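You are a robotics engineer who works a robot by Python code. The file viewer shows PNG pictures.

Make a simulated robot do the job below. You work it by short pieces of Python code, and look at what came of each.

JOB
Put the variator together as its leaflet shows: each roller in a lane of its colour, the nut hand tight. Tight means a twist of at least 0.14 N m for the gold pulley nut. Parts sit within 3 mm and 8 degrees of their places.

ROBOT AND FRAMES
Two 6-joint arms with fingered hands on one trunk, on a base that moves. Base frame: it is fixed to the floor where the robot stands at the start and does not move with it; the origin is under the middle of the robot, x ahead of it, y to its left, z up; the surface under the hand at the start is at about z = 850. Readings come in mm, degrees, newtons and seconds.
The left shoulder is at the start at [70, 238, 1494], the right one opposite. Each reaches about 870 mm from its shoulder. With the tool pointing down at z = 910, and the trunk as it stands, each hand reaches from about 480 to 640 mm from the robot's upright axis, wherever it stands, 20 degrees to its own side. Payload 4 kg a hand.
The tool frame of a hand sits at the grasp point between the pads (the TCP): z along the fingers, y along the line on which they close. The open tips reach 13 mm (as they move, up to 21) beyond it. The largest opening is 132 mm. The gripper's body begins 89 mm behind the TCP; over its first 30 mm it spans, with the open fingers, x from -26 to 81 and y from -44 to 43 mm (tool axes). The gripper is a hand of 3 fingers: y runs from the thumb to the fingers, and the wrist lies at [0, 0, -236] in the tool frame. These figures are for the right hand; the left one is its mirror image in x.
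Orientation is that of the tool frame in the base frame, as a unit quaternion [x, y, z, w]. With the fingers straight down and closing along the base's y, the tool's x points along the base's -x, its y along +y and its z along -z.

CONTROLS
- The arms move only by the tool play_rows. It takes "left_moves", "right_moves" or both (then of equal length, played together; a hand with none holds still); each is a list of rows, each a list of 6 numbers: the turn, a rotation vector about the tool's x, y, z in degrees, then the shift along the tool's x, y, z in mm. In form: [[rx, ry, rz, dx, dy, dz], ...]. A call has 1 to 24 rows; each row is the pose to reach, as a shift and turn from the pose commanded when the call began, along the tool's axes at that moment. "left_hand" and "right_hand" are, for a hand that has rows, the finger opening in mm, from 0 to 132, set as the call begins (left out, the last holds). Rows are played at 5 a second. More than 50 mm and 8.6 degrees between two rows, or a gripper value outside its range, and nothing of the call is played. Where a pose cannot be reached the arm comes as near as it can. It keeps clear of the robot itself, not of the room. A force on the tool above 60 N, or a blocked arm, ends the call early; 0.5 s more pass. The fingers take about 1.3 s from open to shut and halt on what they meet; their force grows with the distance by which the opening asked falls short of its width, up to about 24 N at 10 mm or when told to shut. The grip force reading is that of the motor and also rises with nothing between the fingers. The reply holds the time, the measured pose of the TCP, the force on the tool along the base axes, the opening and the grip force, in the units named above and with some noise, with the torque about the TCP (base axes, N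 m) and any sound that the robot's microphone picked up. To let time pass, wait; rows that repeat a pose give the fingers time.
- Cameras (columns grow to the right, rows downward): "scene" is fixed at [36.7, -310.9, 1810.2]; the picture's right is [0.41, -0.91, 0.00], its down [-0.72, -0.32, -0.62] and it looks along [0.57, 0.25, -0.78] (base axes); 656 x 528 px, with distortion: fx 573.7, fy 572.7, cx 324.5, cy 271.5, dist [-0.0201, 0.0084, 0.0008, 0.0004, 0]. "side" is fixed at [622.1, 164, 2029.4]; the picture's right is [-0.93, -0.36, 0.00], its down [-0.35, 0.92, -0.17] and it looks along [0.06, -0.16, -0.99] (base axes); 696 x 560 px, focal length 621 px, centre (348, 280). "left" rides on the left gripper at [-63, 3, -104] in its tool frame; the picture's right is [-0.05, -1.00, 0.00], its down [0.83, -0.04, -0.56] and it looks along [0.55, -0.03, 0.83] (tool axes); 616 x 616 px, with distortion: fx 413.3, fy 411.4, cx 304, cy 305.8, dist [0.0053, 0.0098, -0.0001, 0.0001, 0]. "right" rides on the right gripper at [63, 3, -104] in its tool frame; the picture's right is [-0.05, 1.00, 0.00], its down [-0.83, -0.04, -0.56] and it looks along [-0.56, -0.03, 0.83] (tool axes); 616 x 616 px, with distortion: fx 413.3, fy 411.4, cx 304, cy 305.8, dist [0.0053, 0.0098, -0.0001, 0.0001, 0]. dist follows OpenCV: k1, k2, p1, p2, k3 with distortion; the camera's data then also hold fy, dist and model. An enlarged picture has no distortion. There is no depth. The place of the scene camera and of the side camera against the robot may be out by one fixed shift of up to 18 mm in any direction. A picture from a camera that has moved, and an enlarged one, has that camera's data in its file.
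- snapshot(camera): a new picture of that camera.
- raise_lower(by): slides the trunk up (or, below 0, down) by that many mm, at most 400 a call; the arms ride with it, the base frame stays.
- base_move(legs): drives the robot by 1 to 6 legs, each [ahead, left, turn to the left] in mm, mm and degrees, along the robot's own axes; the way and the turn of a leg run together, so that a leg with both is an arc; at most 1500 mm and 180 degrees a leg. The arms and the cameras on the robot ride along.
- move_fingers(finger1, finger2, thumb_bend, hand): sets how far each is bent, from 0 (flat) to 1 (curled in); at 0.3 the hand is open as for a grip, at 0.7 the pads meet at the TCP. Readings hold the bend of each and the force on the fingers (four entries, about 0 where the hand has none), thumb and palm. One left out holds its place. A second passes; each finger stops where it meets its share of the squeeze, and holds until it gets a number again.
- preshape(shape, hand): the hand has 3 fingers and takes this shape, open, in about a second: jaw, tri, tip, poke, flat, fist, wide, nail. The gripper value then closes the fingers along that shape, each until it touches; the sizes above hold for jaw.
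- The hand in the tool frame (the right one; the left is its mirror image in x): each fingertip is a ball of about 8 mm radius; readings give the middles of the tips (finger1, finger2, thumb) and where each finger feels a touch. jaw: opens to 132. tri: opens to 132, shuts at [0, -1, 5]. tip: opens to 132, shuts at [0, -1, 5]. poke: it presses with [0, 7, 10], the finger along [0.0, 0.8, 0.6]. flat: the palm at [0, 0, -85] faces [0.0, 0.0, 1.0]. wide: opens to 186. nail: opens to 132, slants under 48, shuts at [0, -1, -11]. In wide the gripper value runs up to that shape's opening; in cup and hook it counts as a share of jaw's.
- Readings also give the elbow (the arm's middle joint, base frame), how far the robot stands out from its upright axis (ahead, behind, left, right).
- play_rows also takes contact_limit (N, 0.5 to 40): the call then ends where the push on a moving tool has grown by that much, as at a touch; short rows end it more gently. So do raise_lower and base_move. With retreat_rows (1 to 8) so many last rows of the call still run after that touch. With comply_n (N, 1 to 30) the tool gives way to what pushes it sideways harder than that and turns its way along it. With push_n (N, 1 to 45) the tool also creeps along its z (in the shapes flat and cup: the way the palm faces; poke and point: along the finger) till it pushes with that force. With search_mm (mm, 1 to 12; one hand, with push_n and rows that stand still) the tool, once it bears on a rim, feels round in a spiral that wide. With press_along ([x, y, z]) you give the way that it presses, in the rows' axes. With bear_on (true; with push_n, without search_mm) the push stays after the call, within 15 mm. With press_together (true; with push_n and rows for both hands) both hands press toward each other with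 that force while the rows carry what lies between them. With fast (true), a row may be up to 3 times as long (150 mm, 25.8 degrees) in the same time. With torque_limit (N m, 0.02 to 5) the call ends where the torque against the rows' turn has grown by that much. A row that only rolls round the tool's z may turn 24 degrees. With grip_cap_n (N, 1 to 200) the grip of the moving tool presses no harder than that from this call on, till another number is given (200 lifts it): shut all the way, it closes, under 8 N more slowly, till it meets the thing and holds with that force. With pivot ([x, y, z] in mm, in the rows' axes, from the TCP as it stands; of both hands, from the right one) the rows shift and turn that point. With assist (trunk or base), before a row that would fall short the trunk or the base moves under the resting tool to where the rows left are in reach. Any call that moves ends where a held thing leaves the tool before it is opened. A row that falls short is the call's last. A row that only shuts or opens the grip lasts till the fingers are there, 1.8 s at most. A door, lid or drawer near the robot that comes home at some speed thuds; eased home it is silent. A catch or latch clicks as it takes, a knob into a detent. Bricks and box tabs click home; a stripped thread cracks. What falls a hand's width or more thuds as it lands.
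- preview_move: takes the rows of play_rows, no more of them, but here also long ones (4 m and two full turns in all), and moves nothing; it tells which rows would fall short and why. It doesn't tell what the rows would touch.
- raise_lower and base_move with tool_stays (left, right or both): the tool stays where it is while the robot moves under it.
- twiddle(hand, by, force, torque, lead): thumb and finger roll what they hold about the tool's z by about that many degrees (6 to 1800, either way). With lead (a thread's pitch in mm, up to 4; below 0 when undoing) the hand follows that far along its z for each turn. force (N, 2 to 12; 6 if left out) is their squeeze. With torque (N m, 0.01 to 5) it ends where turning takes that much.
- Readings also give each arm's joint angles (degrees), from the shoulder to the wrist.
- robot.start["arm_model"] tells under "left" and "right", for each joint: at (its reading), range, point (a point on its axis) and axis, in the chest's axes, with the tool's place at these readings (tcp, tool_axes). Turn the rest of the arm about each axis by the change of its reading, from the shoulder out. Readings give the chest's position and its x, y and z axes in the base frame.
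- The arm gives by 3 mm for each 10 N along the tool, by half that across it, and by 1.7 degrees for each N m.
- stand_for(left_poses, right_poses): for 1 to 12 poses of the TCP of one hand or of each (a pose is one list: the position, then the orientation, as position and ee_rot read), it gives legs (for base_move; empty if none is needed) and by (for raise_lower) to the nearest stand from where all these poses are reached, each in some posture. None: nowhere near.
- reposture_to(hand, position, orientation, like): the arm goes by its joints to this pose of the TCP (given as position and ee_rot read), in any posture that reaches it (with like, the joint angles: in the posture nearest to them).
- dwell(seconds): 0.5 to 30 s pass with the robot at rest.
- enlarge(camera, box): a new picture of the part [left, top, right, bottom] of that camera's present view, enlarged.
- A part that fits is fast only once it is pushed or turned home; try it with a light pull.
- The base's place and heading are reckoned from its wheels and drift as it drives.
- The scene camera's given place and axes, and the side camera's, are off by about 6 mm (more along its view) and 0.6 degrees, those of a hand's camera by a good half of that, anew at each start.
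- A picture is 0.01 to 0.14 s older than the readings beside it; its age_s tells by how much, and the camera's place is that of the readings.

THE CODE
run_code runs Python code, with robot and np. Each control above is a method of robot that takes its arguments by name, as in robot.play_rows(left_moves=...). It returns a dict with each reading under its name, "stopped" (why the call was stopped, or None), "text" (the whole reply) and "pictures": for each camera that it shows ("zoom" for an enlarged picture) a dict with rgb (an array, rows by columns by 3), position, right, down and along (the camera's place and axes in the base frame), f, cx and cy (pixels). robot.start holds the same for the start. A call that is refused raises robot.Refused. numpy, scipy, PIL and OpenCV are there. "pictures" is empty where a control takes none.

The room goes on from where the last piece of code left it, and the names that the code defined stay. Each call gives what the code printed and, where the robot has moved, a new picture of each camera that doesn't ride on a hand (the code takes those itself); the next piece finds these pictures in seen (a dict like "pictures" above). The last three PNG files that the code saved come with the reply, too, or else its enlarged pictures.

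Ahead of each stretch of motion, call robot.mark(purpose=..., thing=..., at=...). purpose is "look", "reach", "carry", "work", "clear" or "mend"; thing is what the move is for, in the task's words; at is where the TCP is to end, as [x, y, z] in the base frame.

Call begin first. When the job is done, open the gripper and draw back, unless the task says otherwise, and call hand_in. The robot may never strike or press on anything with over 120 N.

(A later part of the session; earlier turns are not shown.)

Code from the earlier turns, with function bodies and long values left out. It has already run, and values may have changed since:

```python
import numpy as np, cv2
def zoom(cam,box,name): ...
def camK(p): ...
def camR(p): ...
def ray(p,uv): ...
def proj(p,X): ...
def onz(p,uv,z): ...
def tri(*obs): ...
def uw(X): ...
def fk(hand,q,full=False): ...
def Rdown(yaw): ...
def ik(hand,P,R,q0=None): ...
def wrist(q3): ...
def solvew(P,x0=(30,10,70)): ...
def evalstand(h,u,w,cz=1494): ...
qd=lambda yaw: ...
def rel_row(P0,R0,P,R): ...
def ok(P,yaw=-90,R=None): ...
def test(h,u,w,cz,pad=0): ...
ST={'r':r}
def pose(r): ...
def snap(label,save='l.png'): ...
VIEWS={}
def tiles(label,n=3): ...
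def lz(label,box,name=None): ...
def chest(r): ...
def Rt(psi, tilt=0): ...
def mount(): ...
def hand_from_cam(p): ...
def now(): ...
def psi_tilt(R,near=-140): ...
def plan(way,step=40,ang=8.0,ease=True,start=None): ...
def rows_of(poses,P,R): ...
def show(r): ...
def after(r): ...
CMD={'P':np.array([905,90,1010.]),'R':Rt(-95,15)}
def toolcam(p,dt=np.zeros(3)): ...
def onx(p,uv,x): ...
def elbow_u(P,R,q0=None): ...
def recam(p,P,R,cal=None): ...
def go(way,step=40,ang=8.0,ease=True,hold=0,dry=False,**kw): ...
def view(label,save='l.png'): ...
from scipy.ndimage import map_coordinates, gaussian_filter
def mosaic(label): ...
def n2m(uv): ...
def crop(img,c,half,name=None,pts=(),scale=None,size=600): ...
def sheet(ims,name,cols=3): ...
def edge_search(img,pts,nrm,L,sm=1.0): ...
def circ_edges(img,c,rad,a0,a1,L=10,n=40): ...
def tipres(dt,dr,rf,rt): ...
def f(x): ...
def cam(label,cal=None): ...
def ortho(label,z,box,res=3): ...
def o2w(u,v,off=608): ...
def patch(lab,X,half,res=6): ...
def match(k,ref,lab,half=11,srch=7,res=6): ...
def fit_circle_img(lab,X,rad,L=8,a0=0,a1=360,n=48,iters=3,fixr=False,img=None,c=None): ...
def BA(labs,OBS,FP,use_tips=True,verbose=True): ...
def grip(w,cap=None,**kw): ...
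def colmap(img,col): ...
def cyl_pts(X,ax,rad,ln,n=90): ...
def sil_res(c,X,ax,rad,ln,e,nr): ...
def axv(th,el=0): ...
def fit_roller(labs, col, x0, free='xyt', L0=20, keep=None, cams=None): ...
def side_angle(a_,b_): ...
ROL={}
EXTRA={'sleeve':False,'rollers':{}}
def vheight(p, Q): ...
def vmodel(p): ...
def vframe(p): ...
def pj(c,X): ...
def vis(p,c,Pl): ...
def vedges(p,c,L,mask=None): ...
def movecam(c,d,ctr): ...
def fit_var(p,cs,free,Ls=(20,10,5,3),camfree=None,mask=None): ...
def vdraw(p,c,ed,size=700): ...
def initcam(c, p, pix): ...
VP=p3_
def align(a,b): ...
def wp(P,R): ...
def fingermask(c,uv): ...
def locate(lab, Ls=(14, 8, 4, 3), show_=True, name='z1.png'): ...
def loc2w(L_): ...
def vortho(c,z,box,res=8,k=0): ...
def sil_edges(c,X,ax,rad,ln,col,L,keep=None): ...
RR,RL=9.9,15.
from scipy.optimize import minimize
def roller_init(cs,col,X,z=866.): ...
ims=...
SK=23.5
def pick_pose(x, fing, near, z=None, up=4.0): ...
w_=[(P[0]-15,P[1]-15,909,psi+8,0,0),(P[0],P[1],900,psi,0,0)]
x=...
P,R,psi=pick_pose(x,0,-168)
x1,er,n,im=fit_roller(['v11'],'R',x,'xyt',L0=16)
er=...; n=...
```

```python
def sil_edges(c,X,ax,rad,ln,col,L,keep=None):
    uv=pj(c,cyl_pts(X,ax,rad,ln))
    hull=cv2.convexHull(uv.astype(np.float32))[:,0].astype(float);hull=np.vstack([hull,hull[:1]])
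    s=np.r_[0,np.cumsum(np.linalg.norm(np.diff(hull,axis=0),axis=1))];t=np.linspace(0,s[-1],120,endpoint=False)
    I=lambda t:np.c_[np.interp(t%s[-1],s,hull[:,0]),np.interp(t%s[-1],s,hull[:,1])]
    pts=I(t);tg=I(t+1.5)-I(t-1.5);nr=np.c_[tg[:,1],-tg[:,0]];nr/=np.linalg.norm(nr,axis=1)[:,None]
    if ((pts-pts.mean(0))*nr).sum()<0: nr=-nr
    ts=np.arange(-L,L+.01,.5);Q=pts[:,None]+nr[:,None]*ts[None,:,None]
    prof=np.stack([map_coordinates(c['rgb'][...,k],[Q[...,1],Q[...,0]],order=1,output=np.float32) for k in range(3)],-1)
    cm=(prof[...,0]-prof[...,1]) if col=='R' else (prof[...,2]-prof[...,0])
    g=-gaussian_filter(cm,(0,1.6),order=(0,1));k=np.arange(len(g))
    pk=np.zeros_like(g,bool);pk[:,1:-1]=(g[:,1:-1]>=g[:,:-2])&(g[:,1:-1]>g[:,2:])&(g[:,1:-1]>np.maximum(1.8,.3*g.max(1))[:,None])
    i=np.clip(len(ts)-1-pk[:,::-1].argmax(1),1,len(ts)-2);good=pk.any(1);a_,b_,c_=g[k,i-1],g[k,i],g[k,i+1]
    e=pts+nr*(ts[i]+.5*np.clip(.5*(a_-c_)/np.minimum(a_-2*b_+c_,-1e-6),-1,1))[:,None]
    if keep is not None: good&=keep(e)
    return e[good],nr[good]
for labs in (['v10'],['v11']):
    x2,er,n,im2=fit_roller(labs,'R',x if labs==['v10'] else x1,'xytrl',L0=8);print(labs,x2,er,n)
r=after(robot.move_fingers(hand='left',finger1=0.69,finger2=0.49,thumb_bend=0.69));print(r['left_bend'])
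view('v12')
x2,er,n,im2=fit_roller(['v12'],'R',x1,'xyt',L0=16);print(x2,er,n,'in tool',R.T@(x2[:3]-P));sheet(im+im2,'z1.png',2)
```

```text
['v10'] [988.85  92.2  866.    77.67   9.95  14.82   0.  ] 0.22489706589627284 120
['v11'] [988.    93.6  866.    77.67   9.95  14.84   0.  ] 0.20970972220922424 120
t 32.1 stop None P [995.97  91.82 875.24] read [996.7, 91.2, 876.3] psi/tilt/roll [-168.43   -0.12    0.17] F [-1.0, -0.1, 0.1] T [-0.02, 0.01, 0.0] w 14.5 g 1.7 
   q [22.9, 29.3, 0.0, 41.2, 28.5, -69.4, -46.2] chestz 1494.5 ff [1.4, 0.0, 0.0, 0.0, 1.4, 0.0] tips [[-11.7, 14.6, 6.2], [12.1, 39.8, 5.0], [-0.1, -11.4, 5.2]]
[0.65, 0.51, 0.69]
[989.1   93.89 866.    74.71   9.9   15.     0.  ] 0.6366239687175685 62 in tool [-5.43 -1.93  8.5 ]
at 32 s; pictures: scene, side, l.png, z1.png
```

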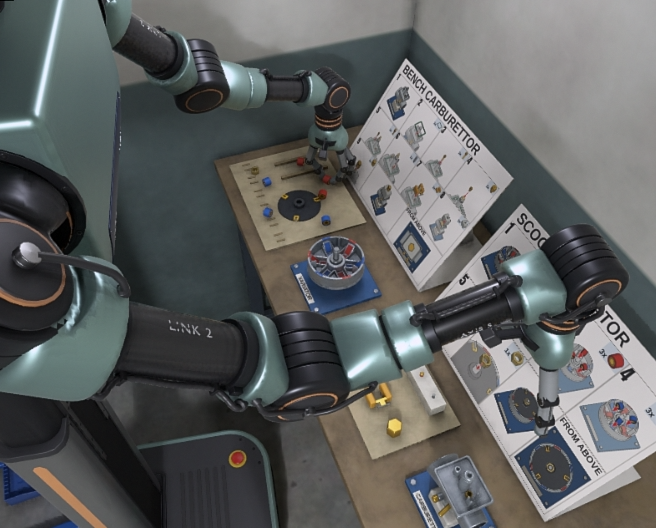

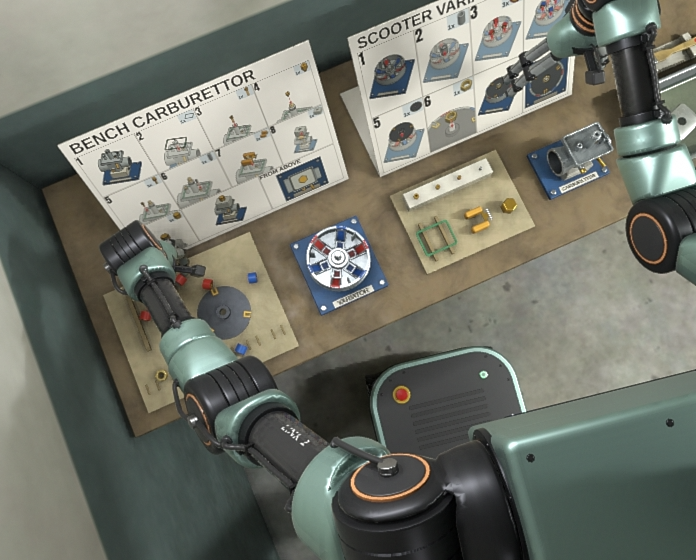

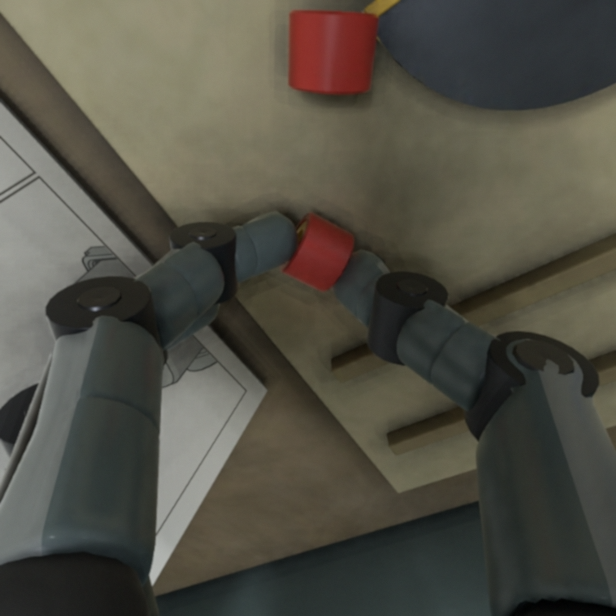

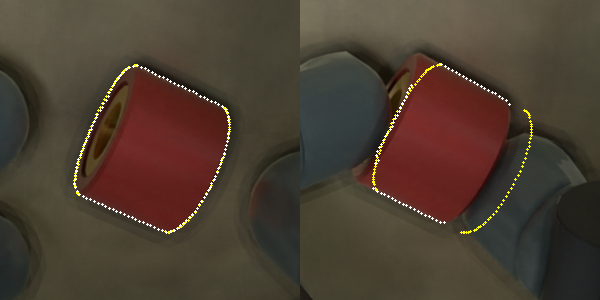

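```python
RR,RL=9.95,14.85
def inhand(lab,col,fing,free='xyzte',L0=14):
    V=VIEWS[lab];P,R=V.get('fit',V['cmd']);tp=np.array(V['r']['left_fingertips']);a=tp[fing]-tp[2];a[2]=0;a/=np.linalg.norm(a)
    ct=(tp[fing]+tp[2])/2+[0,0,3.2];aw=R@a
    x0=[*(P+R@ct),np.degrees(np.arctan2(aw[1],aw[0])),RR,RL,np.degrees(np.arcsin(aw[2]))]
    x,er,n,im=fit_roller([lab],col,x0,'xyt',L0=L0)
    x,er,n,im=fit_roller([lab],col,x,free,L0=8)
    c_=R.T@(x[:3]-P);ax=R.T@axv(x[3],x[6]);ax*=np.sign(ax[1])
    print('in hand',c_,'skew',round(np.degrees(np.arctan2(ax[0],ax[1])),1),'el',round(np.degrees(np.arcsin(ax[2])),1),'err',round(er,2),n,'mid',(tp[fing]+tp[2])/2)
    return c_,ax,im
ct,at,im=inhand('v12','R',0);sheet(im,'z1.png',1)
def place_pose(k,ct,at,rc,h,lean=0,near=None,lat=0):
    """tool pose that puts the roller at radius rc, height h over the lane floor, axis across lane k; lean>0: wrist inward"""
    an=VP['ph']+60*k;X=axv(an);Y=axv(an+90)
    sg=-1 if k%2==0 else 1      # tool y points away from the rib
    if near is not None: sg=near
    A=sg*Y;dn=np.array([0,0,-1.]);dn=dn*np.cos(np.radians(lean))+X*np.sin(np.radians(lean))
    zt=np.array([0,0,1.]);zt=zt-at*(zt@at);zt/=np.linalg.norm(zt)
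    R=np.c_[A,dn,np.cross(A,dn)]@np.c_[at,zt,np.cross(at,zt)].T
    C=np.array([VP['x'],VP['y'],VP['z']+h])+rc*X+lat*Y
    return C-R@ct,R
Pp,Rp=place_pose(2,ct,at,29,44);print(wp(Pp,Rp));Pq,Rq=place_pose(2,ct,at,29,16.5);print(wp(Pq,Rq))
x,y,z=CMD['P'];ps=wp(Pp,Rp)[3:]
w_=[(x-3,y-1,z+25,-168.5,0,0),(900,40,960,-169,0,0),(Pp[0]+32,Pp[1]+8,Pp[2]+10,*ps),wp(Pp,Rp)]
go(w_+[wp(Pq,Rq)],dry=True)
```

```text
in hand [-7.04  1.31  8.56] skew -26.9 el -0.1 err 0.21 97 mid [-5.9  1.6  5.7]
(np.float64(757.2759720749697), np.float64(-48.74070091011955), np.float64(958.2464844371079), np.float64(-168.05001659410536), np.float64(-0.05277144177060111), np.float64(0.10404748593365677))
(np.float64(757.2759720749697), np.float64(-48.74070091011955), np.float64(930.7464844371079), np.float64(-168.05001659410536), np.float64(-0.05277144177060111), np.float64(0.10404748593365677))
10 every row is in reach
at 32 s; pictures: scene, side, z1.png
```

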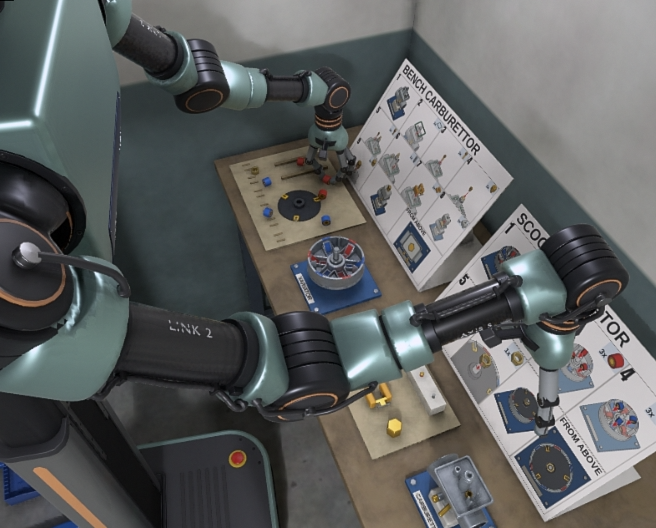

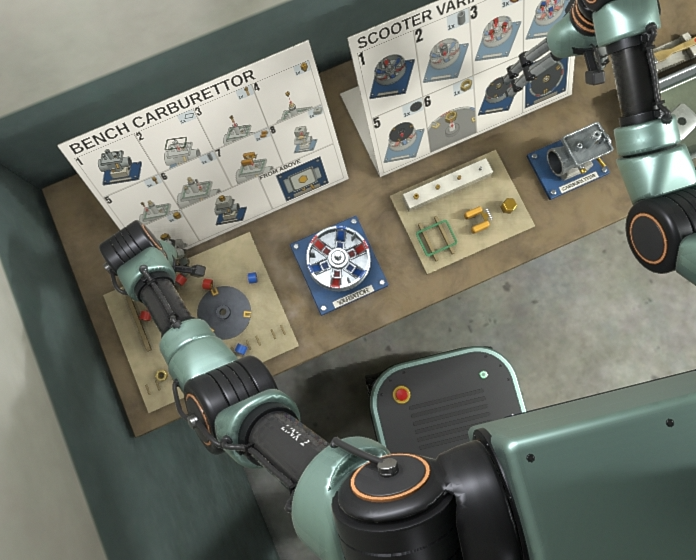

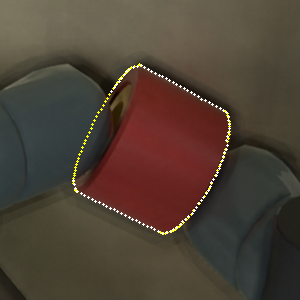

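```python
robot.mark(purpose='carry',thing='red roller',at=[float(v) for v in Pq])
r=go(w_,step=32);view('v13')
P,R=locate('v13');ct,at,im=inhand('v13','R',0);sheet(im,'z2.png',1)
def lane_err(k,P,R,ct,at):
    an=VP['ph']+60*k;X=axv(an);Y=axv(an+90);C=P+R@ct-[VP['x'],VP['y'],VP['z']];A=R@at;A=A*np.sign(A@Y)
    print('roller in lane',k,': r %.2f lat %.2f h %.2f yaw %.1f el %.1f'%(C@X,C@Y,C[2],np.degrees(np.arcsin(-A@X)),np.degrees(np.arcsin(A[2]))))
    tp=np.array(ST['r']['left_fingertips'])@R.T+P-[VP['x'],VP['y'],VP['z']];print('tips in lane',np.c_[tp@X,tp@Y,tp[:,2]].round(1).tolist())
lane_err(2,P,R,ct,at)
```

```text
t 35.5 stop None P [756.25 -49.65 958.05] read [755.5, -50.0, 958.6] psi/tilt/roll [-167.95   -0.14   -0.05] F [-0.9, 0.0, 0.3] T [0.01, -0.03, 0.02] w 13.3 g 3.6 
   q [5.1, 1.1, 0.0, 93.6, 1.0, -98.6, -22.6] chestz 1492.7 ff [3.6, 0.1, 0.0, 0.1, 3.5, 0.0] tips [[-12.0, 16.2, 6.7], [11.8, 43.0, 5.4], [-0.6, -9.8, 3.2]]
    ["left joints allow a turn about the tool's z of: [150.0, -190.0]"]
locate v13 fit-cmd [-1.54 -0.05  0.31] [-0.11 -0.2  -0.21] err 0.31 330
in hand [-6.31  2.52  8.26] skew -27.2 el 10.7 err 0.31 120 mid [-6.3   3.2   4.95]
roller in lane 2 : r 28.73 lat -1.19 h 44.60 yaw -0.5 el 10.8
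tips in lane [[29.8, -16.0, 46.1], [63.1, -29.2, 47.6], [28.3, 12.4, 49.7]]
at 36 s; pictures: scene, side, l.png, z1.png, z2.png
```

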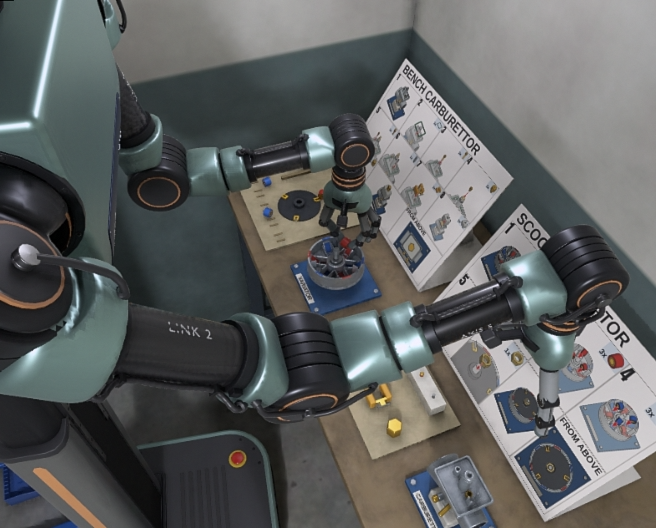

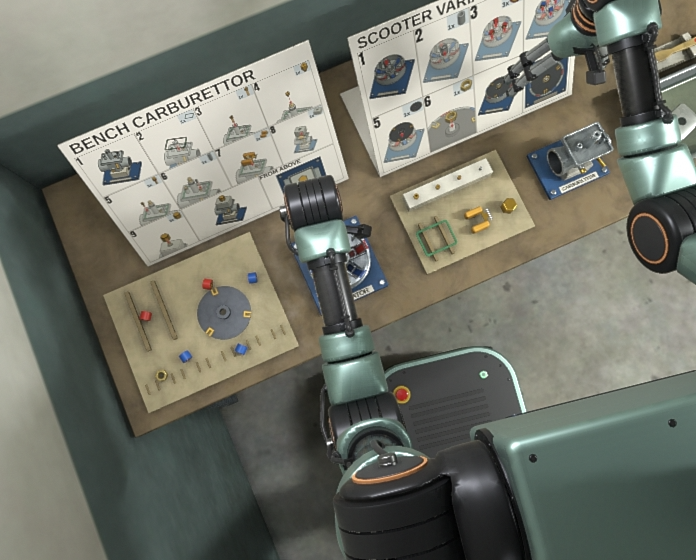

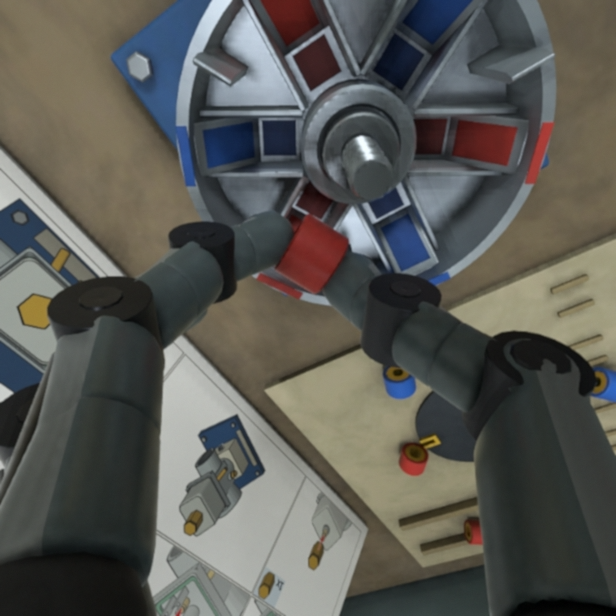

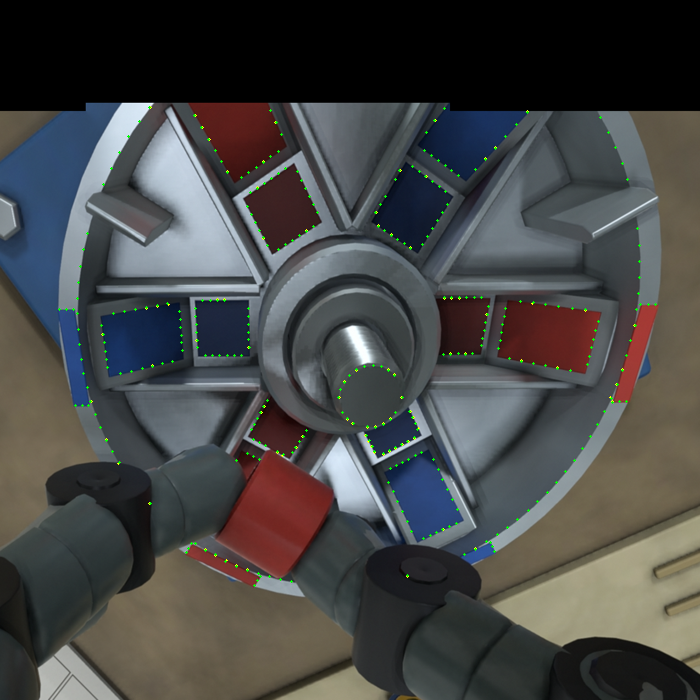

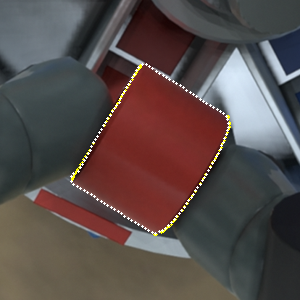

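```python
def tcam(lab): return recam(mosaic(lab),np.zeros(3),np.eye(3))
tc=tcam('v13')
for xx in(-9,-11): print('thumb dip',onx(tc,n2m((405,289)),xx),'pip',onx(tc,n2m((548,355)),xx-2))
for xx in(-20,-22): print('f1 dip',onx(tc,n2m((202,233)),xx),'pip',onx(tc,n2m((100,298)),xx-2))
e1,e2=onx(tc,n2m((369,290)),-10),onx(tc,n2m((441,292)),-10);print('thumb barrel dia',np.linalg.norm(e1-e2))
e1,e2=onx(tc,n2m((169,234)),-21),onx(tc,n2m((235,235)),-21);print('f barrel dia',np.linalg.norm(e1-e2))
def solid_cloud(rollers=()):
    pts=[]
    for a in(30,150,270):
        for r_ in np.arange(42,53.1,1):
            for t in(-1.2,1.2):
                for h in np.arange(10,35.1,1): pts.append(('rib',*(r_*axv(a)+t*axv(a+90))[:2],h))
    for a in range(0,360,2):
        for r_ in(52.6,56.5): pts.append(('rim',*(r_*axv(a))[:2],26))
        pts.append(('hub',*(18.3*axv(a))[:2],18));pts.append(('sleeve',*(12*axv(a))[:2],23))
    for a in range(0,360,15):
        for h in range(23,52,2): pts.append(('stud',*(6*axv(a))[:2],h))
    for k in range(6):
        for s in(-10.6,10.6):
            for r_ in np.arange(18,52,1): pts.append(('wall',*(r_*axv(60*k)+s*axv(60*k+90))[:2],11.3))
    for k,(rc,lat) in dict(rollers).items():
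        for s in np.linspace(-7.5,7.5,7):
            for a in range(0,181,6): pts.append(('roller%d'%k,*((rc+10*np.cos(np.radians(a)))*axv(60*k)+(s+lat)*axv(60*k+90))[:2],10+10*np.sin(np.radians(a))))
    return np.array([p[0] for p in pts]),loc2w(np.array([p[1:] for p in pts]))
def finger_clear(P,R,tips,rollers=()):
    nm,W=solid_cloud(rollers);Q=(W-P)@R;out=[]
    for i,tp in enumerate(np.array(tips)):
        sg=-1 if i==2 else 1;sl=np.radians(np.interp(abs(tp[1]),[10,35,74],[33,20,0]) if i<2 else np.interp(abs(tp[1]),[10,37,75],[31,17,0]))
        dip=tp+26*np.array([0,sg*np.sin(sl),-np.cos(sl)]);rad=8.5 if i==2 else 7.8
        t=np.clip((Q-tp)@(dip-tp)/26**2,0,1);d1=np.linalg.norm(Q-tp-t[:,None]*(dip-tp),axis=1)-rad
        dq=Q-dip;d2=np.hypot(np.maximum(abs(dq[:,0])-10,0),np.maximum(np.hypot(dq[:,1],dq[:,2])-9.5,0))
        d=np.minimum(d1,d2);out.append({n_:round(float(d[nm==n_].min()),1) for n_ in set(nm) if d[nm==n_].min()<5})
    return out
def partial(at,keep_deg):
    el=np.degrees(np.arcsin(at[2]));el2=el-np.clip(el,-keep_deg,keep_deg);h=np.array([at[0],at[1],0]);h/=np.linalg.norm(h)
    return h*np.cos(np.radians(el2))+np.array([0,0,np.sin(np.radians(el2))])
for kd in(0,3,6):
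    Pq,Rq=place_pose(2,ct,partial(at,kd),29,16.5);print(kd,np.array(wp(Pq,Rq)),finger_clear(Pq,Rq,ST['r']['left_fingertips']));lane_err(2,Pq,Rq,ct,at)
```

```text
thumb dip [ -9.   -20.95 -14.21] pip [-11.   -44.01 -40.99]
thumb dip [-11.   -19.9  -17.55] pip [-13.   -42.03 -43.43]
f1 dip [-20.    30.72  -9.92] pip [-22.    41.37 -43.65]
f1 dip [-22.    29.64 -14.32] pip [-24.    39.72 -46.63]
thumb barrel dia 18.20345201266929
f barrel dia 15.499758282590443
0 [ 756.67  -46.26  929.34 -167.29    4.94   -9.52] [{np.str_('wall'): 2.4}, {np.str_('rim'): 4.8}, {np.str_('wall'): -0.0, np.str_('rib'): 1.1}]
roller in lane 2 : r 29.00 lat -0.00 h 16.50 yaw -0.0 el 0.0
tips in lane [[30.2, -14.2, 20.8], [63.6, -26.7, 24.5], [28.4, 14.3, 19.0]]
3 [ 756.58  -46.63  929.67 -167.49    3.55   -6.86] [{np.str_('wall'): 1.7}, {}, {np.str_('wall'): 0.6, np.str_('rib'): 1.3}]
roller in lane 2 : r 29.00 lat -0.00 h 16.50 yaw -0.0 el 3.0
tips in lane [[30.2, -14.4, 20.0], [63.6, -27.1, 23.1], [28.4, 14.1, 19.7]]
6 [ 756.47  -47.02  929.99 -167.63    2.16   -4.2 ] [{np.str_('wall'): 1.1}, {}, {np.str_('wall'): 1.2, np.str_('rib'): 1.5}]
roller in lane 2 : r 29.00 lat -0.00 h 16.50 yaw -0.0 el 6.0
tips in lane [[30.2, -14.6, 19.3], [63.6, -27.4, 21.6], [28.4, 13.9, 20.4]]
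at 36 s; pictures: none, as the robot has not moved
```

```python
def corrected(lab,P,R):
    Pf,Rf=VIEWS[lab]['fit'];Pc,Rc=VIEWS[lab]['cmd'];return P-(Pf-Pc),(Rc@Rf.T)@R
Pa,Ra=corrected('v13',*place_pose(2,ct,partial(at,3),29,36,lat=-.3));Pb,Rb=corrected('v13',*place_pose(2,ct,partial(at,3),29,24,lat=-.3))
r=go([wp(Pa,Ra),wp(Pb,Rb)],step=8,ang=4);view('v14')
P,R=locate('v14');ct,at,im=inhand('v14','R',0);sheet(im,'z2.png',1);lane_err(2,P,R,ct,at)
```

```text
t 37.0 stop None P [757.24 -47.99 937.28] read [757.1, -47.4, 937.8] psi/tilt/roll [-166.85    3.65   -6.67] F [-0.5, 0.2, -0.6] T [-0.01, 0.01, 0.02] w 13.3 g 3.4 
   q [1.3, 5.7, 0.0, 93.5, 11.6, -89.8, -21.1] chestz 1492.7 ff [3.7, 0.0, 0.0, 0.0, 3.7, 0.0] tips [[-12.0, 16.2, 6.7], [11.8, 43.0, 5.4], [-1.0, -9.5, 2.3]]
    ["left joints allow a turn about the tool's z of: [150.0, -190.0]"]
locate v14 fit-cmd [-0.6  -0.2   0.58] [-0.03 -0.16 -0.28] err 0.28 322
in hand [-6.39  2.54  8.21] skew -27.4 el 10.9 err 0.33 114 mid [-6.5   3.35  4.5 ]
roller in lane 2 : r 29.92 lat -0.26 h 24.33 yaw 0.2 el 3.3
tips in lane [[31.3, -14.6, 27.8], [64.8, -27.1, 30.7], [29.1, 13.6, 28.4]]
at 37 s; pictures: scene, side, l.png, z1.png, z2.png
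```

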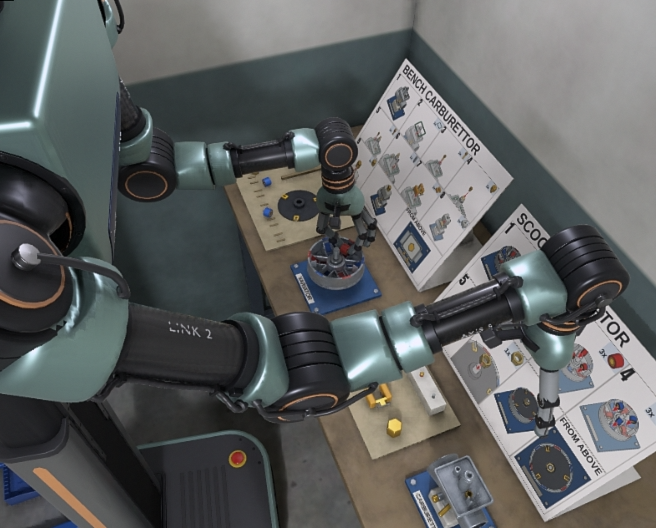

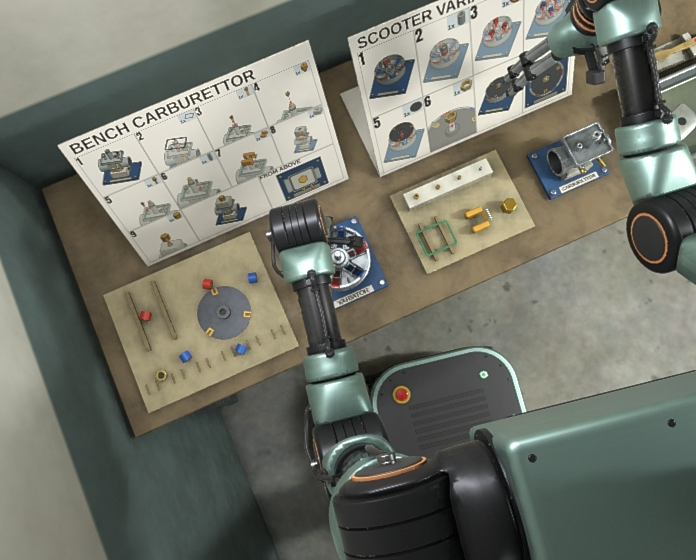

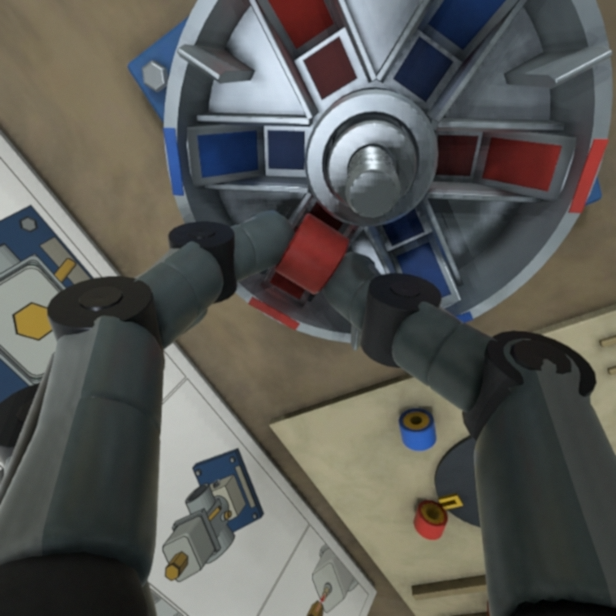

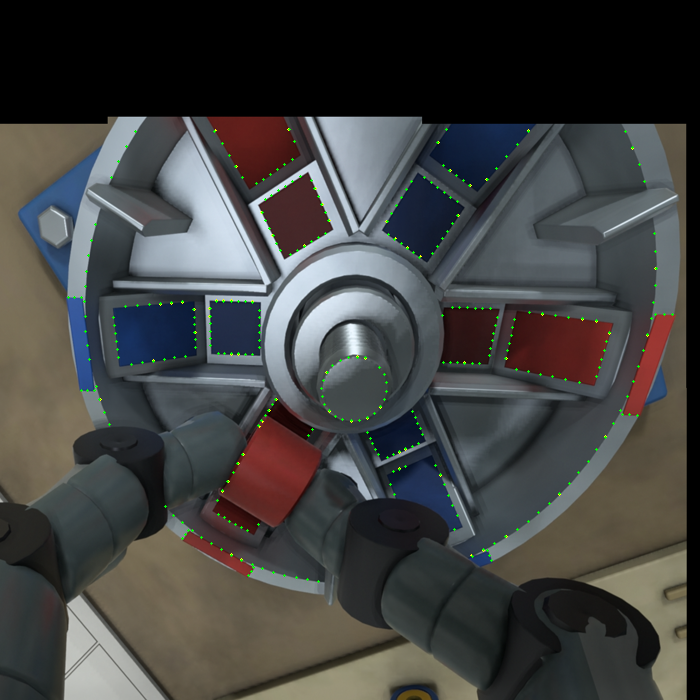

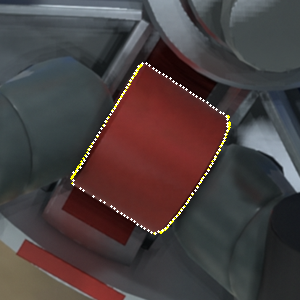

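```python
X_=axv(VP['ph']+120)
r=go([wp(CMD['P']-0.7*X_+[0,0,-7.5],CMD['R'])],step=3.8,ease=False,contact_limit=3)
view('v15',None);P,R=locate('v15',show_=False);ct,at,im=inhand('v15','R',0);lane_err(2,P,R,ct,at);print(r['left_bend'])
C=P+R@ct-[VP['x'],VP['y'],VP['z']]
if C[2]<18.8 and abs(C@axv(VP['ph']+210))<1.3:
    robot.mark(purpose='clear',thing='red roller',at=[float(v) for v in CMD['P']+[0,0,30]])
    b=r['left_bend'];r=after(robot.move_fingers(hand='left',finger1=b[0]-.03,thumb_bend=b[2]-.03));print(r['left_bend'])
    view('v16')
sheet(im,'z2.png',1)
```

```text
t 37.7 stop None P [757.08 -48.04 928.67] read [758.1, -48.3, 929.0] psi/tilt/roll [-166.29    3.75   -6.58] F [0.8, 0.2, 0.0] T [0.01, 0.0, 0.01] w 13.3 g 3.4 
   q [1.4, 5.6, 0.0, 92.1, 11.4, -88.5, -20.9] chestz 1492.7 ff [3.8, 0.0, 0.1, 0.0, 3.7, 0.0] tips [[-12.0, 16.2, 6.7], [11.8, 43.0, 5.4], [-1.0, -9.5, 2.3]]
    ["left joints allow a turn about the tool's z of: [150.0, -190.0]"]
locate v15 fit-cmd [-0.25 -0.13  0.24] [ 0.   -0.09 -0.22] err 0.27 306
in hand [-7.52  3.46  6.89] skew -29.4 el 4.3 err 0.57 70 mid [-6.5   3.35  4.5 ]
roller in lane 2 : r 29.02 lat -1.30 h 17.98 yaw -1.3 el -3.3
tips in lane [[31.1, -14.5, 19.9], [64.7, -26.7, 22.8], [28.7, 13.7, 20.6]]
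[0.64, 0.49, 0.69]
t 39.0 stop None P [756.61 -47.82 929.57] read [757.9, -49.2, 930.6] psi/tilt/roll [-166.37    3.86   -6.65] F [-0.2, -0.5, 1.8] T [0.02, 0.0, 0.01] w 22.4 g 1.1 
   q [1.4, 5.6, 0.0, 92.2, 11.4, -88.6, -20.9] chestz 1492.7 ff [0.0, 0.0, 0.1, 0.0, 2.5, 0.0] tips [[-12.4, 21.8, 6.4], [11.8, 43.0, 5.4], [0.0, -13.1, 4.1]]
[0.61, 0.49, 0.68]
at 39 s; pictures: scene, side, l.png, z2.png
```

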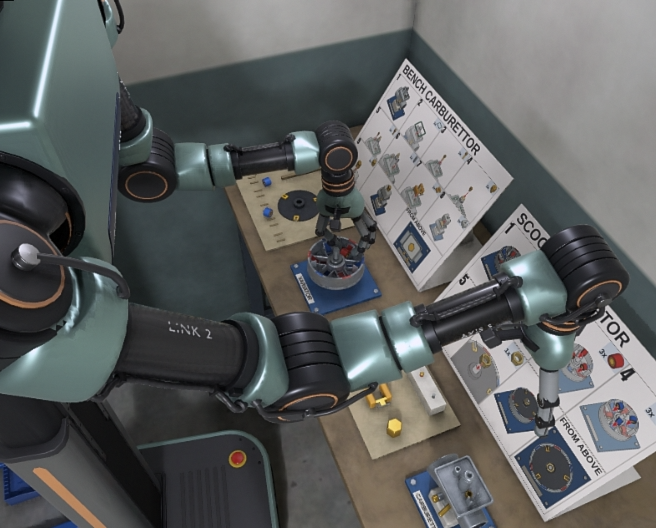

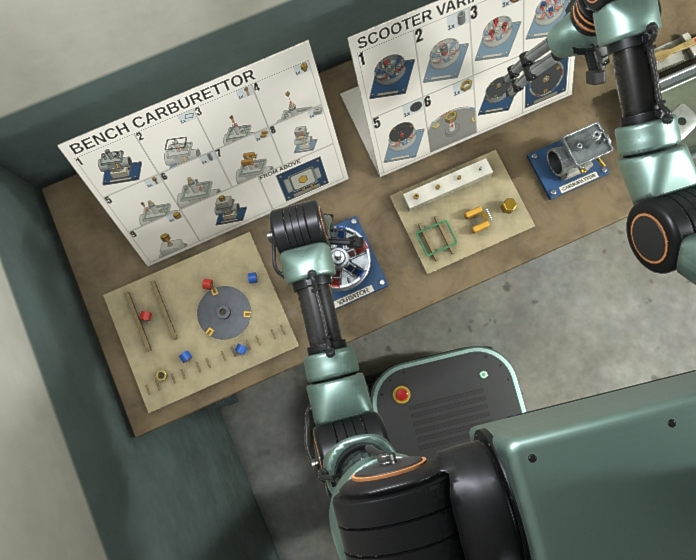

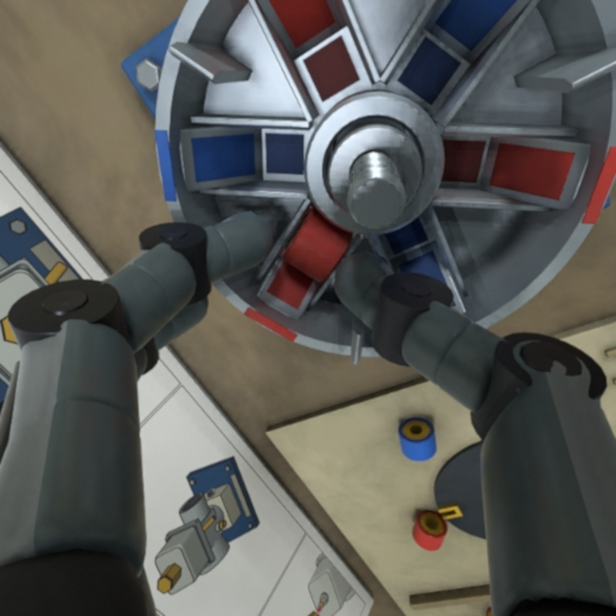

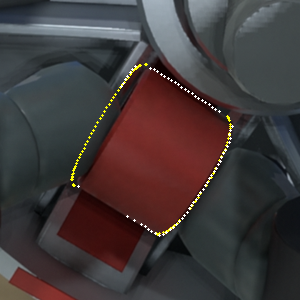

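```python
def seated(lab,k):
    an=VP['ph']+60*k;X0=np.array([VP['x'],VP['y'],VP['z']+10])+29*axv(an)
    x,er,n,im=fit_roller([lab],'RB'[k%2],[*X0,an+90,RR,RL,0],'xyt',L0=10);C=x[:3]-[VP['x'],VP['y'],VP['z']]
    print('lane',k,'r %.1f lat %.1f yaw %.1f err %.2f n %d'%(C@axv(an),C@axv(an+90),x[3]-an-90,er,n));return im
x,er,n,im=fit_roller(['v10'],'R',ROL['R3'],'xyt',L0=16);print(x,er,n);ROL['R3']=x
def pick_pose(x,fing,near,up=3.8):
    psi=x[3]-90+(SK if fing==0 else -SK);psi=(psi-near+90)%180-90+near
    R=Rt(psi);off=np.array([-6 if fing==0 else 6,-0.5,5.7+up])
    return x[:3]-R@off,R,psi
for zt in(858,860,862):
    Xp,rad,e,er=fit_circle_img('v1',[890,117.3,zt],51,L=12,n=90);Xq,rad2,e,er2=fit_circle_img('v8',[890,117.3,zt],51,L=12,n=90);print(Xp,rad,er,Xq,rad2,er2)
P,R,psi=pick_pose(ROL['R3'],0,-235);print(P,psi)
x0,y0,z0=CMD['P'];cur=wp(CMD['P'],CMD['R'])
r=go([wp(CMD['P']+[0,0,28],CMD['R'])],step=14,ease=False)
EXTRA['rollers']={2:1}
view('v17');locate('v17');ims=seated('v17',2);sheet(ims,'z2.png',1)
```

```text
[938.15  78.99 866.    12.     9.9   15.     0.  ] 0.3409235153440299 120
[890.38 117.79 858.  ] 50.7841992330639 0.02437594489868644 [891.66 118.56 858.  ] 51.825684536052655 0.39953500937811626
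[890.51 117.33 860.  ] 50.41176878579746 0.024197046614542472 [890.82 117.81 860.  ] 50.48003453610405 0.039181734625927334
[890.64 116.86 862.  ] 50.039340791022795 0.02402186100754733 [888.33 115.21 862.  ] 50.93051596165384 0.3938268223545762
[941.23  73.82 875.5 ] -234.50168825538725
t 39.9 stop None P [757.6  -48.01 957.85] read [758.5, -47.6, 957.5] psi/tilt/roll [-165.85    3.67   -6.61] F [-0.2, 0.4, 0.5] T [0.02, 0.01, 0.01] w 25.4 g 0.1 
   q [1.4, 6.1, 0.0, 97.1, 11.9, -93.3, -19.4] chestz 1492.6 ff [0.0, 0.0, 0.0, 0.0, 0.0, 0.1] tips [[-12.4, 21.8, 6.4], [11.8, 43.0, 5.4], [0.0, -16.2, 4.0]]
    ["left joints allow a turn about the tool's z of: [150.0, -190.0]"]
locate v17 fit-cmd [-0.09 -0.44  0.26] [-0.02 -0.11 -0.14] err 0.28 328
lane 2 r 29.1 lat -0.2 yaw -1.0 err 0.69 n 88
at 40 s; pictures: scene, side, l.png, z1.png, z2.png
```

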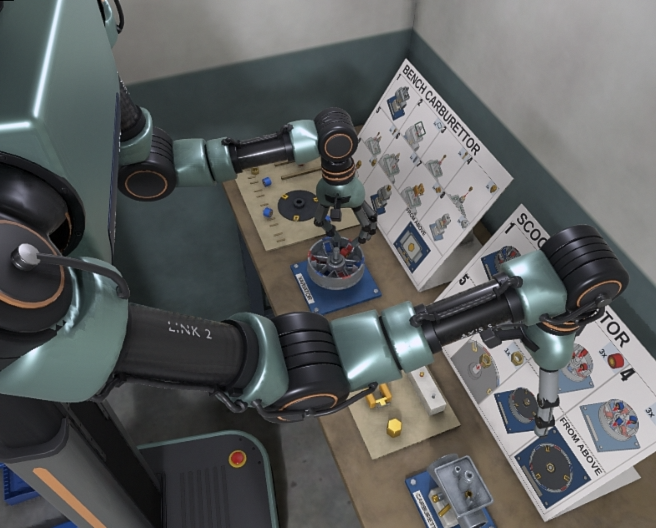

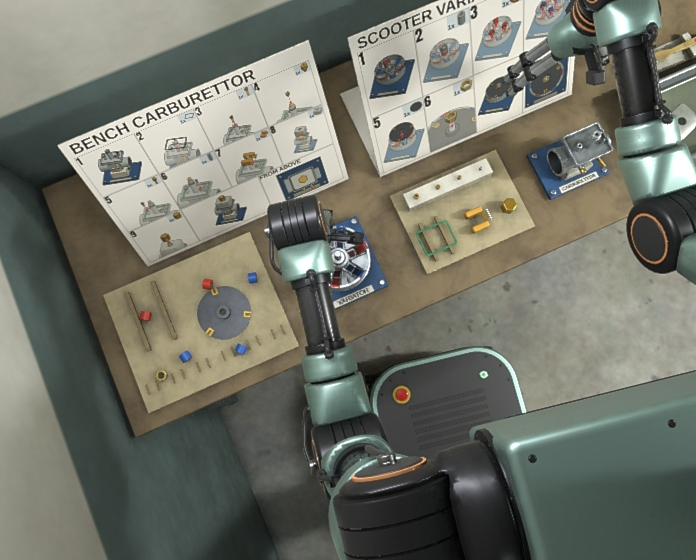

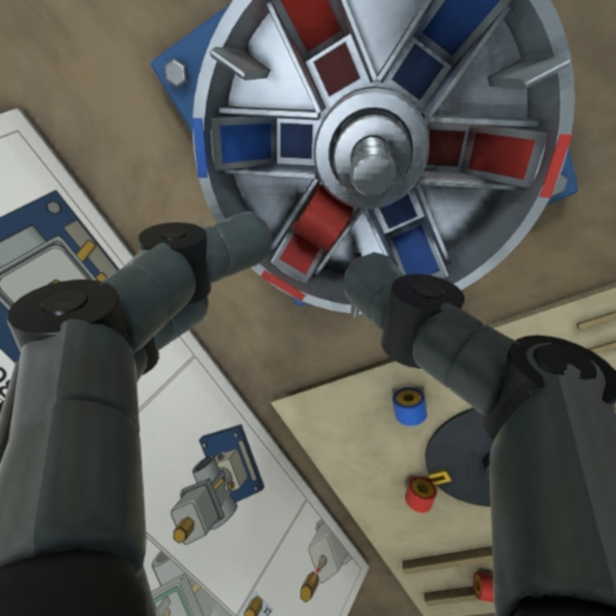

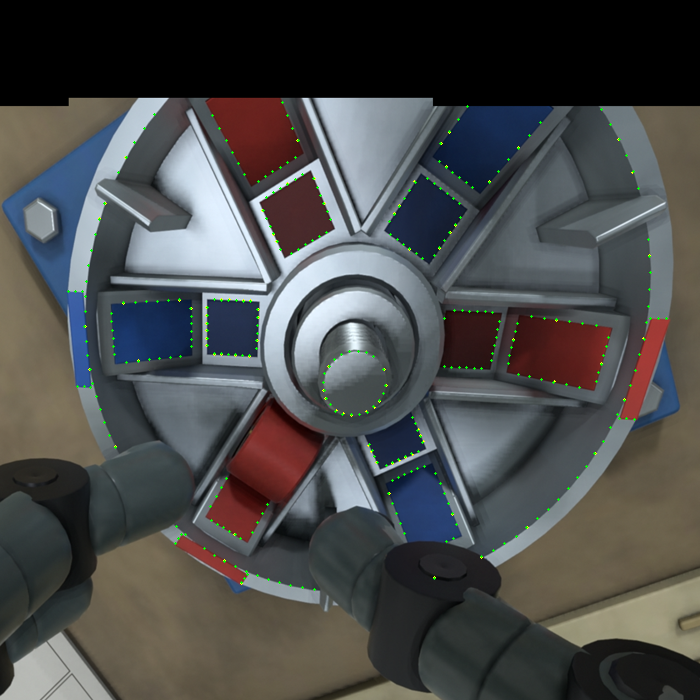

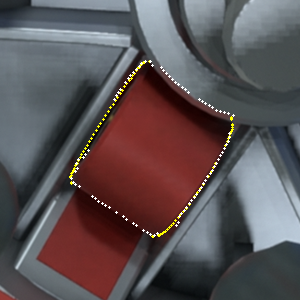

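```python
def approach(name,fing,near,via,lab,hov=24):
    P,R,psi=pick_pose(ROL[name],fing,near)
    robot.mark(purpose='reach',thing='red roller' if name[0]=='R' else 'blue roller',at=[float(v) for v in P])
    w_=list(via)+[(P[0],P[1],P[2]+hov,psi,0,0)]
    assert go(w_+[(*P,psi,0,0)],dry=True)
    r=go(w_,step=34,left_hand=32);view(lab)
    x,er,n,im=fit_roller([lab],name[0],ROL[name],'xyt',L0=22);print(name,x,'moved',x[:4]-ROL[name][:4],er,n);sheet(im,'z1.png',1)
    return x,er,n
x,er,n=approach('R3',0,-235,[(800,-20,962,-182,2,-3),(915,58,920,-228,0,0)],'v18')
```

```text
11 every row is in reach
t 43.0 stop None P [942.8   72.76 899.  ] read [941.9, 72.3, 899.7] psi/tilt/roll [-234.31   -0.18   -0.06] F [0.2, -0.5, 0.2] T [0.01, -0.01, -0.05] w 32.7 g 0.0 
   q [11.2, 28.3, 0.0, 64.9, 28.4, -78.7, -100.9] chestz 1493.0 ff [0.0, 0.1, 0.1, 0.0, 0.0, 0.1] tips [[-11.7, 23.8, 5.8], [12.1, 24.1, 5.1], [-0.1, -23.9, 4.4]]
    ["left joints allow a turn about the tool's z of: [70.0, -270.0]"]
R3 [938.23  81.11 866.    10.65   9.9   15.     0.  ] moved [ 0.08  2.12  0.   -1.35] 0.7893565494227529 115
at 43 s; pictures: scene, side, l.png, z1.png
```

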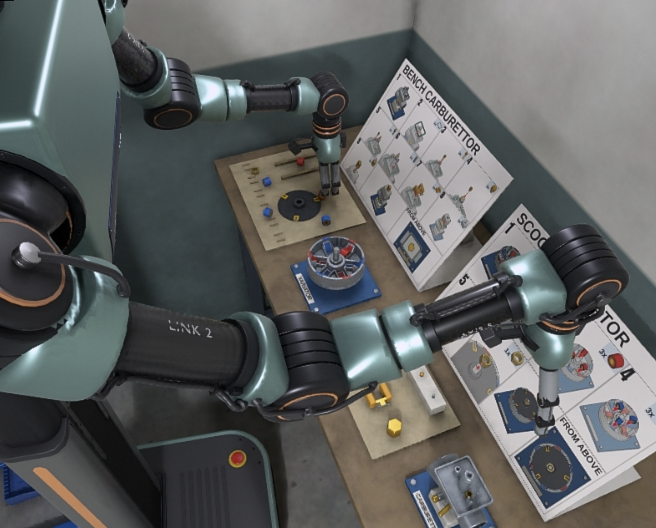

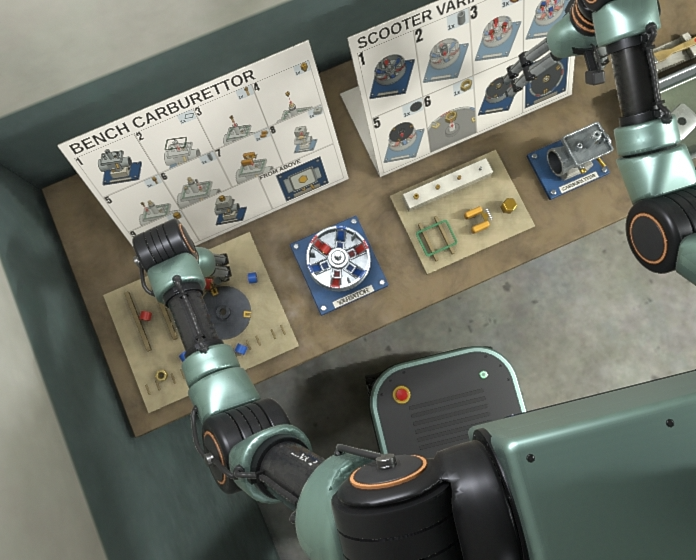

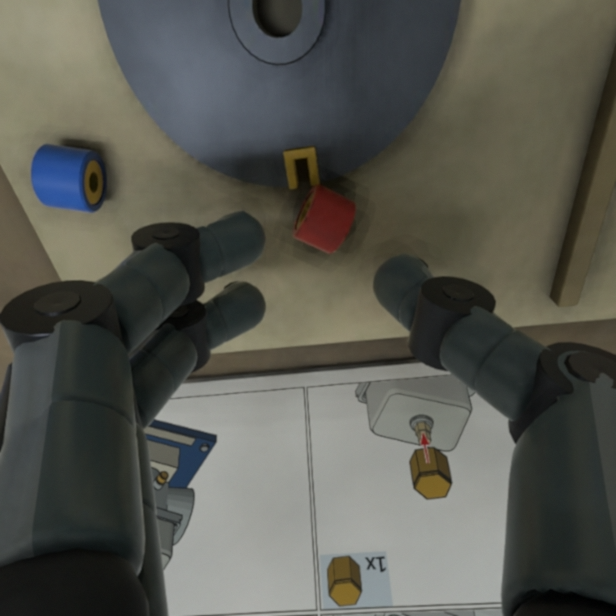

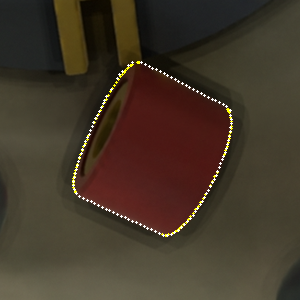

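```python
def pinch(name,x,fing,lab,cap=5,spare=0.49):
    ROL[name]=x;P,R,psi=pick_pose(x,fing,ST['psi'])
    r=go([(*P,psi,0,0)],step=12,grip_cap_n=cap)
    view(lab+'a',None);x1,er,n,im=fit_roller([lab+'a'],name[0],x,'xyt',L0=18);ctool=CMD['R'].T@(x1[:3]-CMD['P']);print('in tool',ctool,er,n)
    if abs(ctool[0]-(-6 if fing==0 else 6))>2.2 or abs(ctool[1]+.5)>3.5 or r['stopped']: sheet(im,'z1.png',1);print('not gripping');return None
    kw={'finger1':0.70,'finger2':spare} if fing==0 else {'finger2':0.70,'finger1':spare}
    r=after(robot.move_fingers(hand='left',thumb_bend=0.68,**kw));print(r['left_bend'])
    view(lab+'b');ct,at,im2=inhand(lab+'b',name[0],fing);sheet(im+im2,'z1.png',2);return ct,at
g=pinch('R3',x,0,'v19')
```

```text
t 44.1 stop None P [942.18  75.74 875.78] read [941.6, 73.9, 874.8] psi/tilt/roll [-235.88    0.02   -0.01] F [-0.3, 0.5, -0.7] T [0.0, -0.02, -0.01] w 32.7 g 0.2 
   q [12.7, 26.8, 0.0, 59.0, 27.0, -74.8, -104.4] chestz 1493.0 ff [0.2, 0.0, 0.0, 0.0, 0.0, 0.0] tips [[-11.7, 23.8, 5.8], [12.1, 24.1, 5.1], [-0.1, -23.9, 4.4]]
    ["left joints allow a turn about the tool's z of: [60.0, -270.0]"]
in tool [-5.39 -0.43  9.5 ] 0.595467484434882 113
t 45.4 stop None P [942.12  76.1  875.87] read [941.6, 74.2, 875.0] psi/tilt/roll [-235.84    0.03   -0.  ] F [-0.7, -0.6, 0.2] T [0.0, -0.01, -0.03] w 21.3 g 0.0 
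   q [12.6, 26.8, 0.0, 59.1, 27.0, -74.9, -104.4] chestz 1493.0 ff [0.0, 0.1, 0.0, 0.0, 0.0, 0.0] tips [[-12.0, 18.4, 7.1], [12.4, 34.6, 5.8], [-0.2, -16.9, 5.3]]
[0.63, 0.54, 0.66]
in hand [-5.77  1.02  8.64] skew -22.7 el 1.8 err 0.25 96 mid [-6.1   0.75  6.2 ]
at 46 s; pictures: scene, side, l.png, z1.png
```

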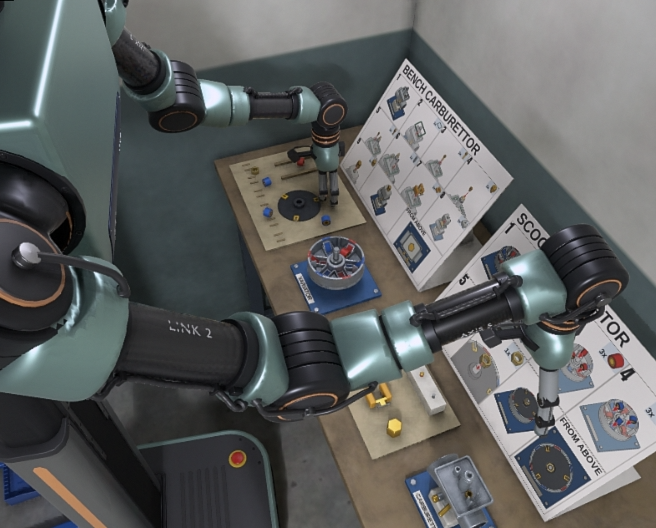

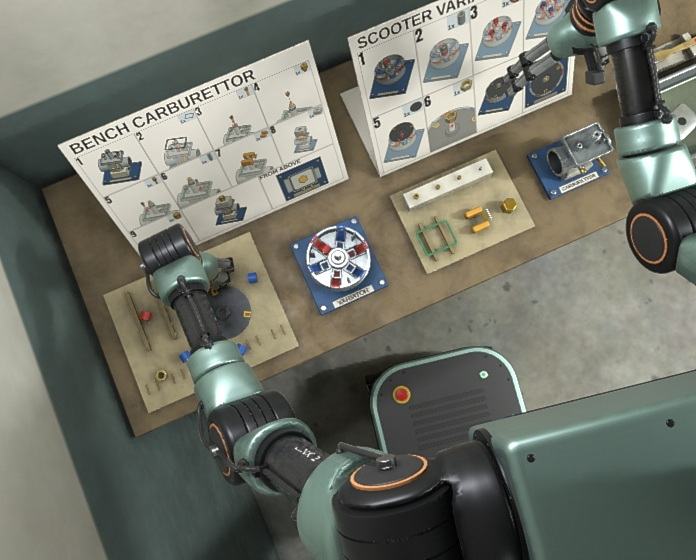

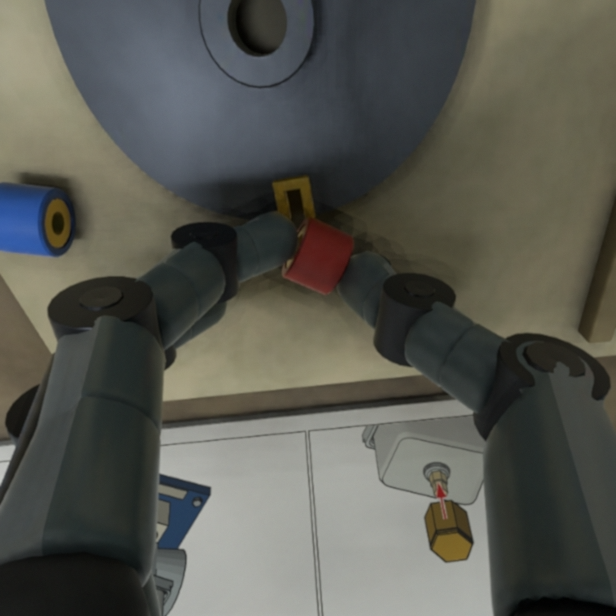

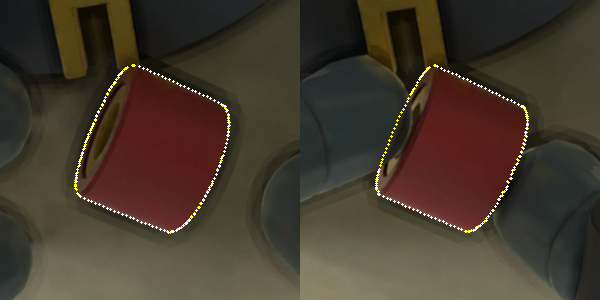

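```python
r=after(robot.dwell(seconds=0.5));print(r['left_bend'])
view('v19c');ct,at,im2=inhand('v19c','R',0);sheet(im2,'z1.png',1)
```

```text
t 46.2 stop None P [942.22  75.99 876.07] read [941.6, 74.1, 875.1] psi/tilt/roll [-235.84    0.03   -0.  ] F [-0.1, 0.1, 0.9] T [0.0, -0.01, 0.0] w 14.1 g 2.4 
   q [12.7, 26.8, 0.0, 59.1, 27.0, -74.9, -104.4] chestz 1493.0 ff [2.1, 0.1, 0.0, 0.0, 2.4, 0.0] tips [[-11.6, 13.9, 6.3], [11.6, 40.8, 6.0], [0.2, -12.9, 5.7]]
[0.66, 0.5, 0.69]
in hand [-5.78  1.18  8.82] skew -24.4 el 2.3 err 0.31 92 mid [-5.7  0.5  6. ]
at 46 s; pictures: scene, side, l.png, z1.png
```

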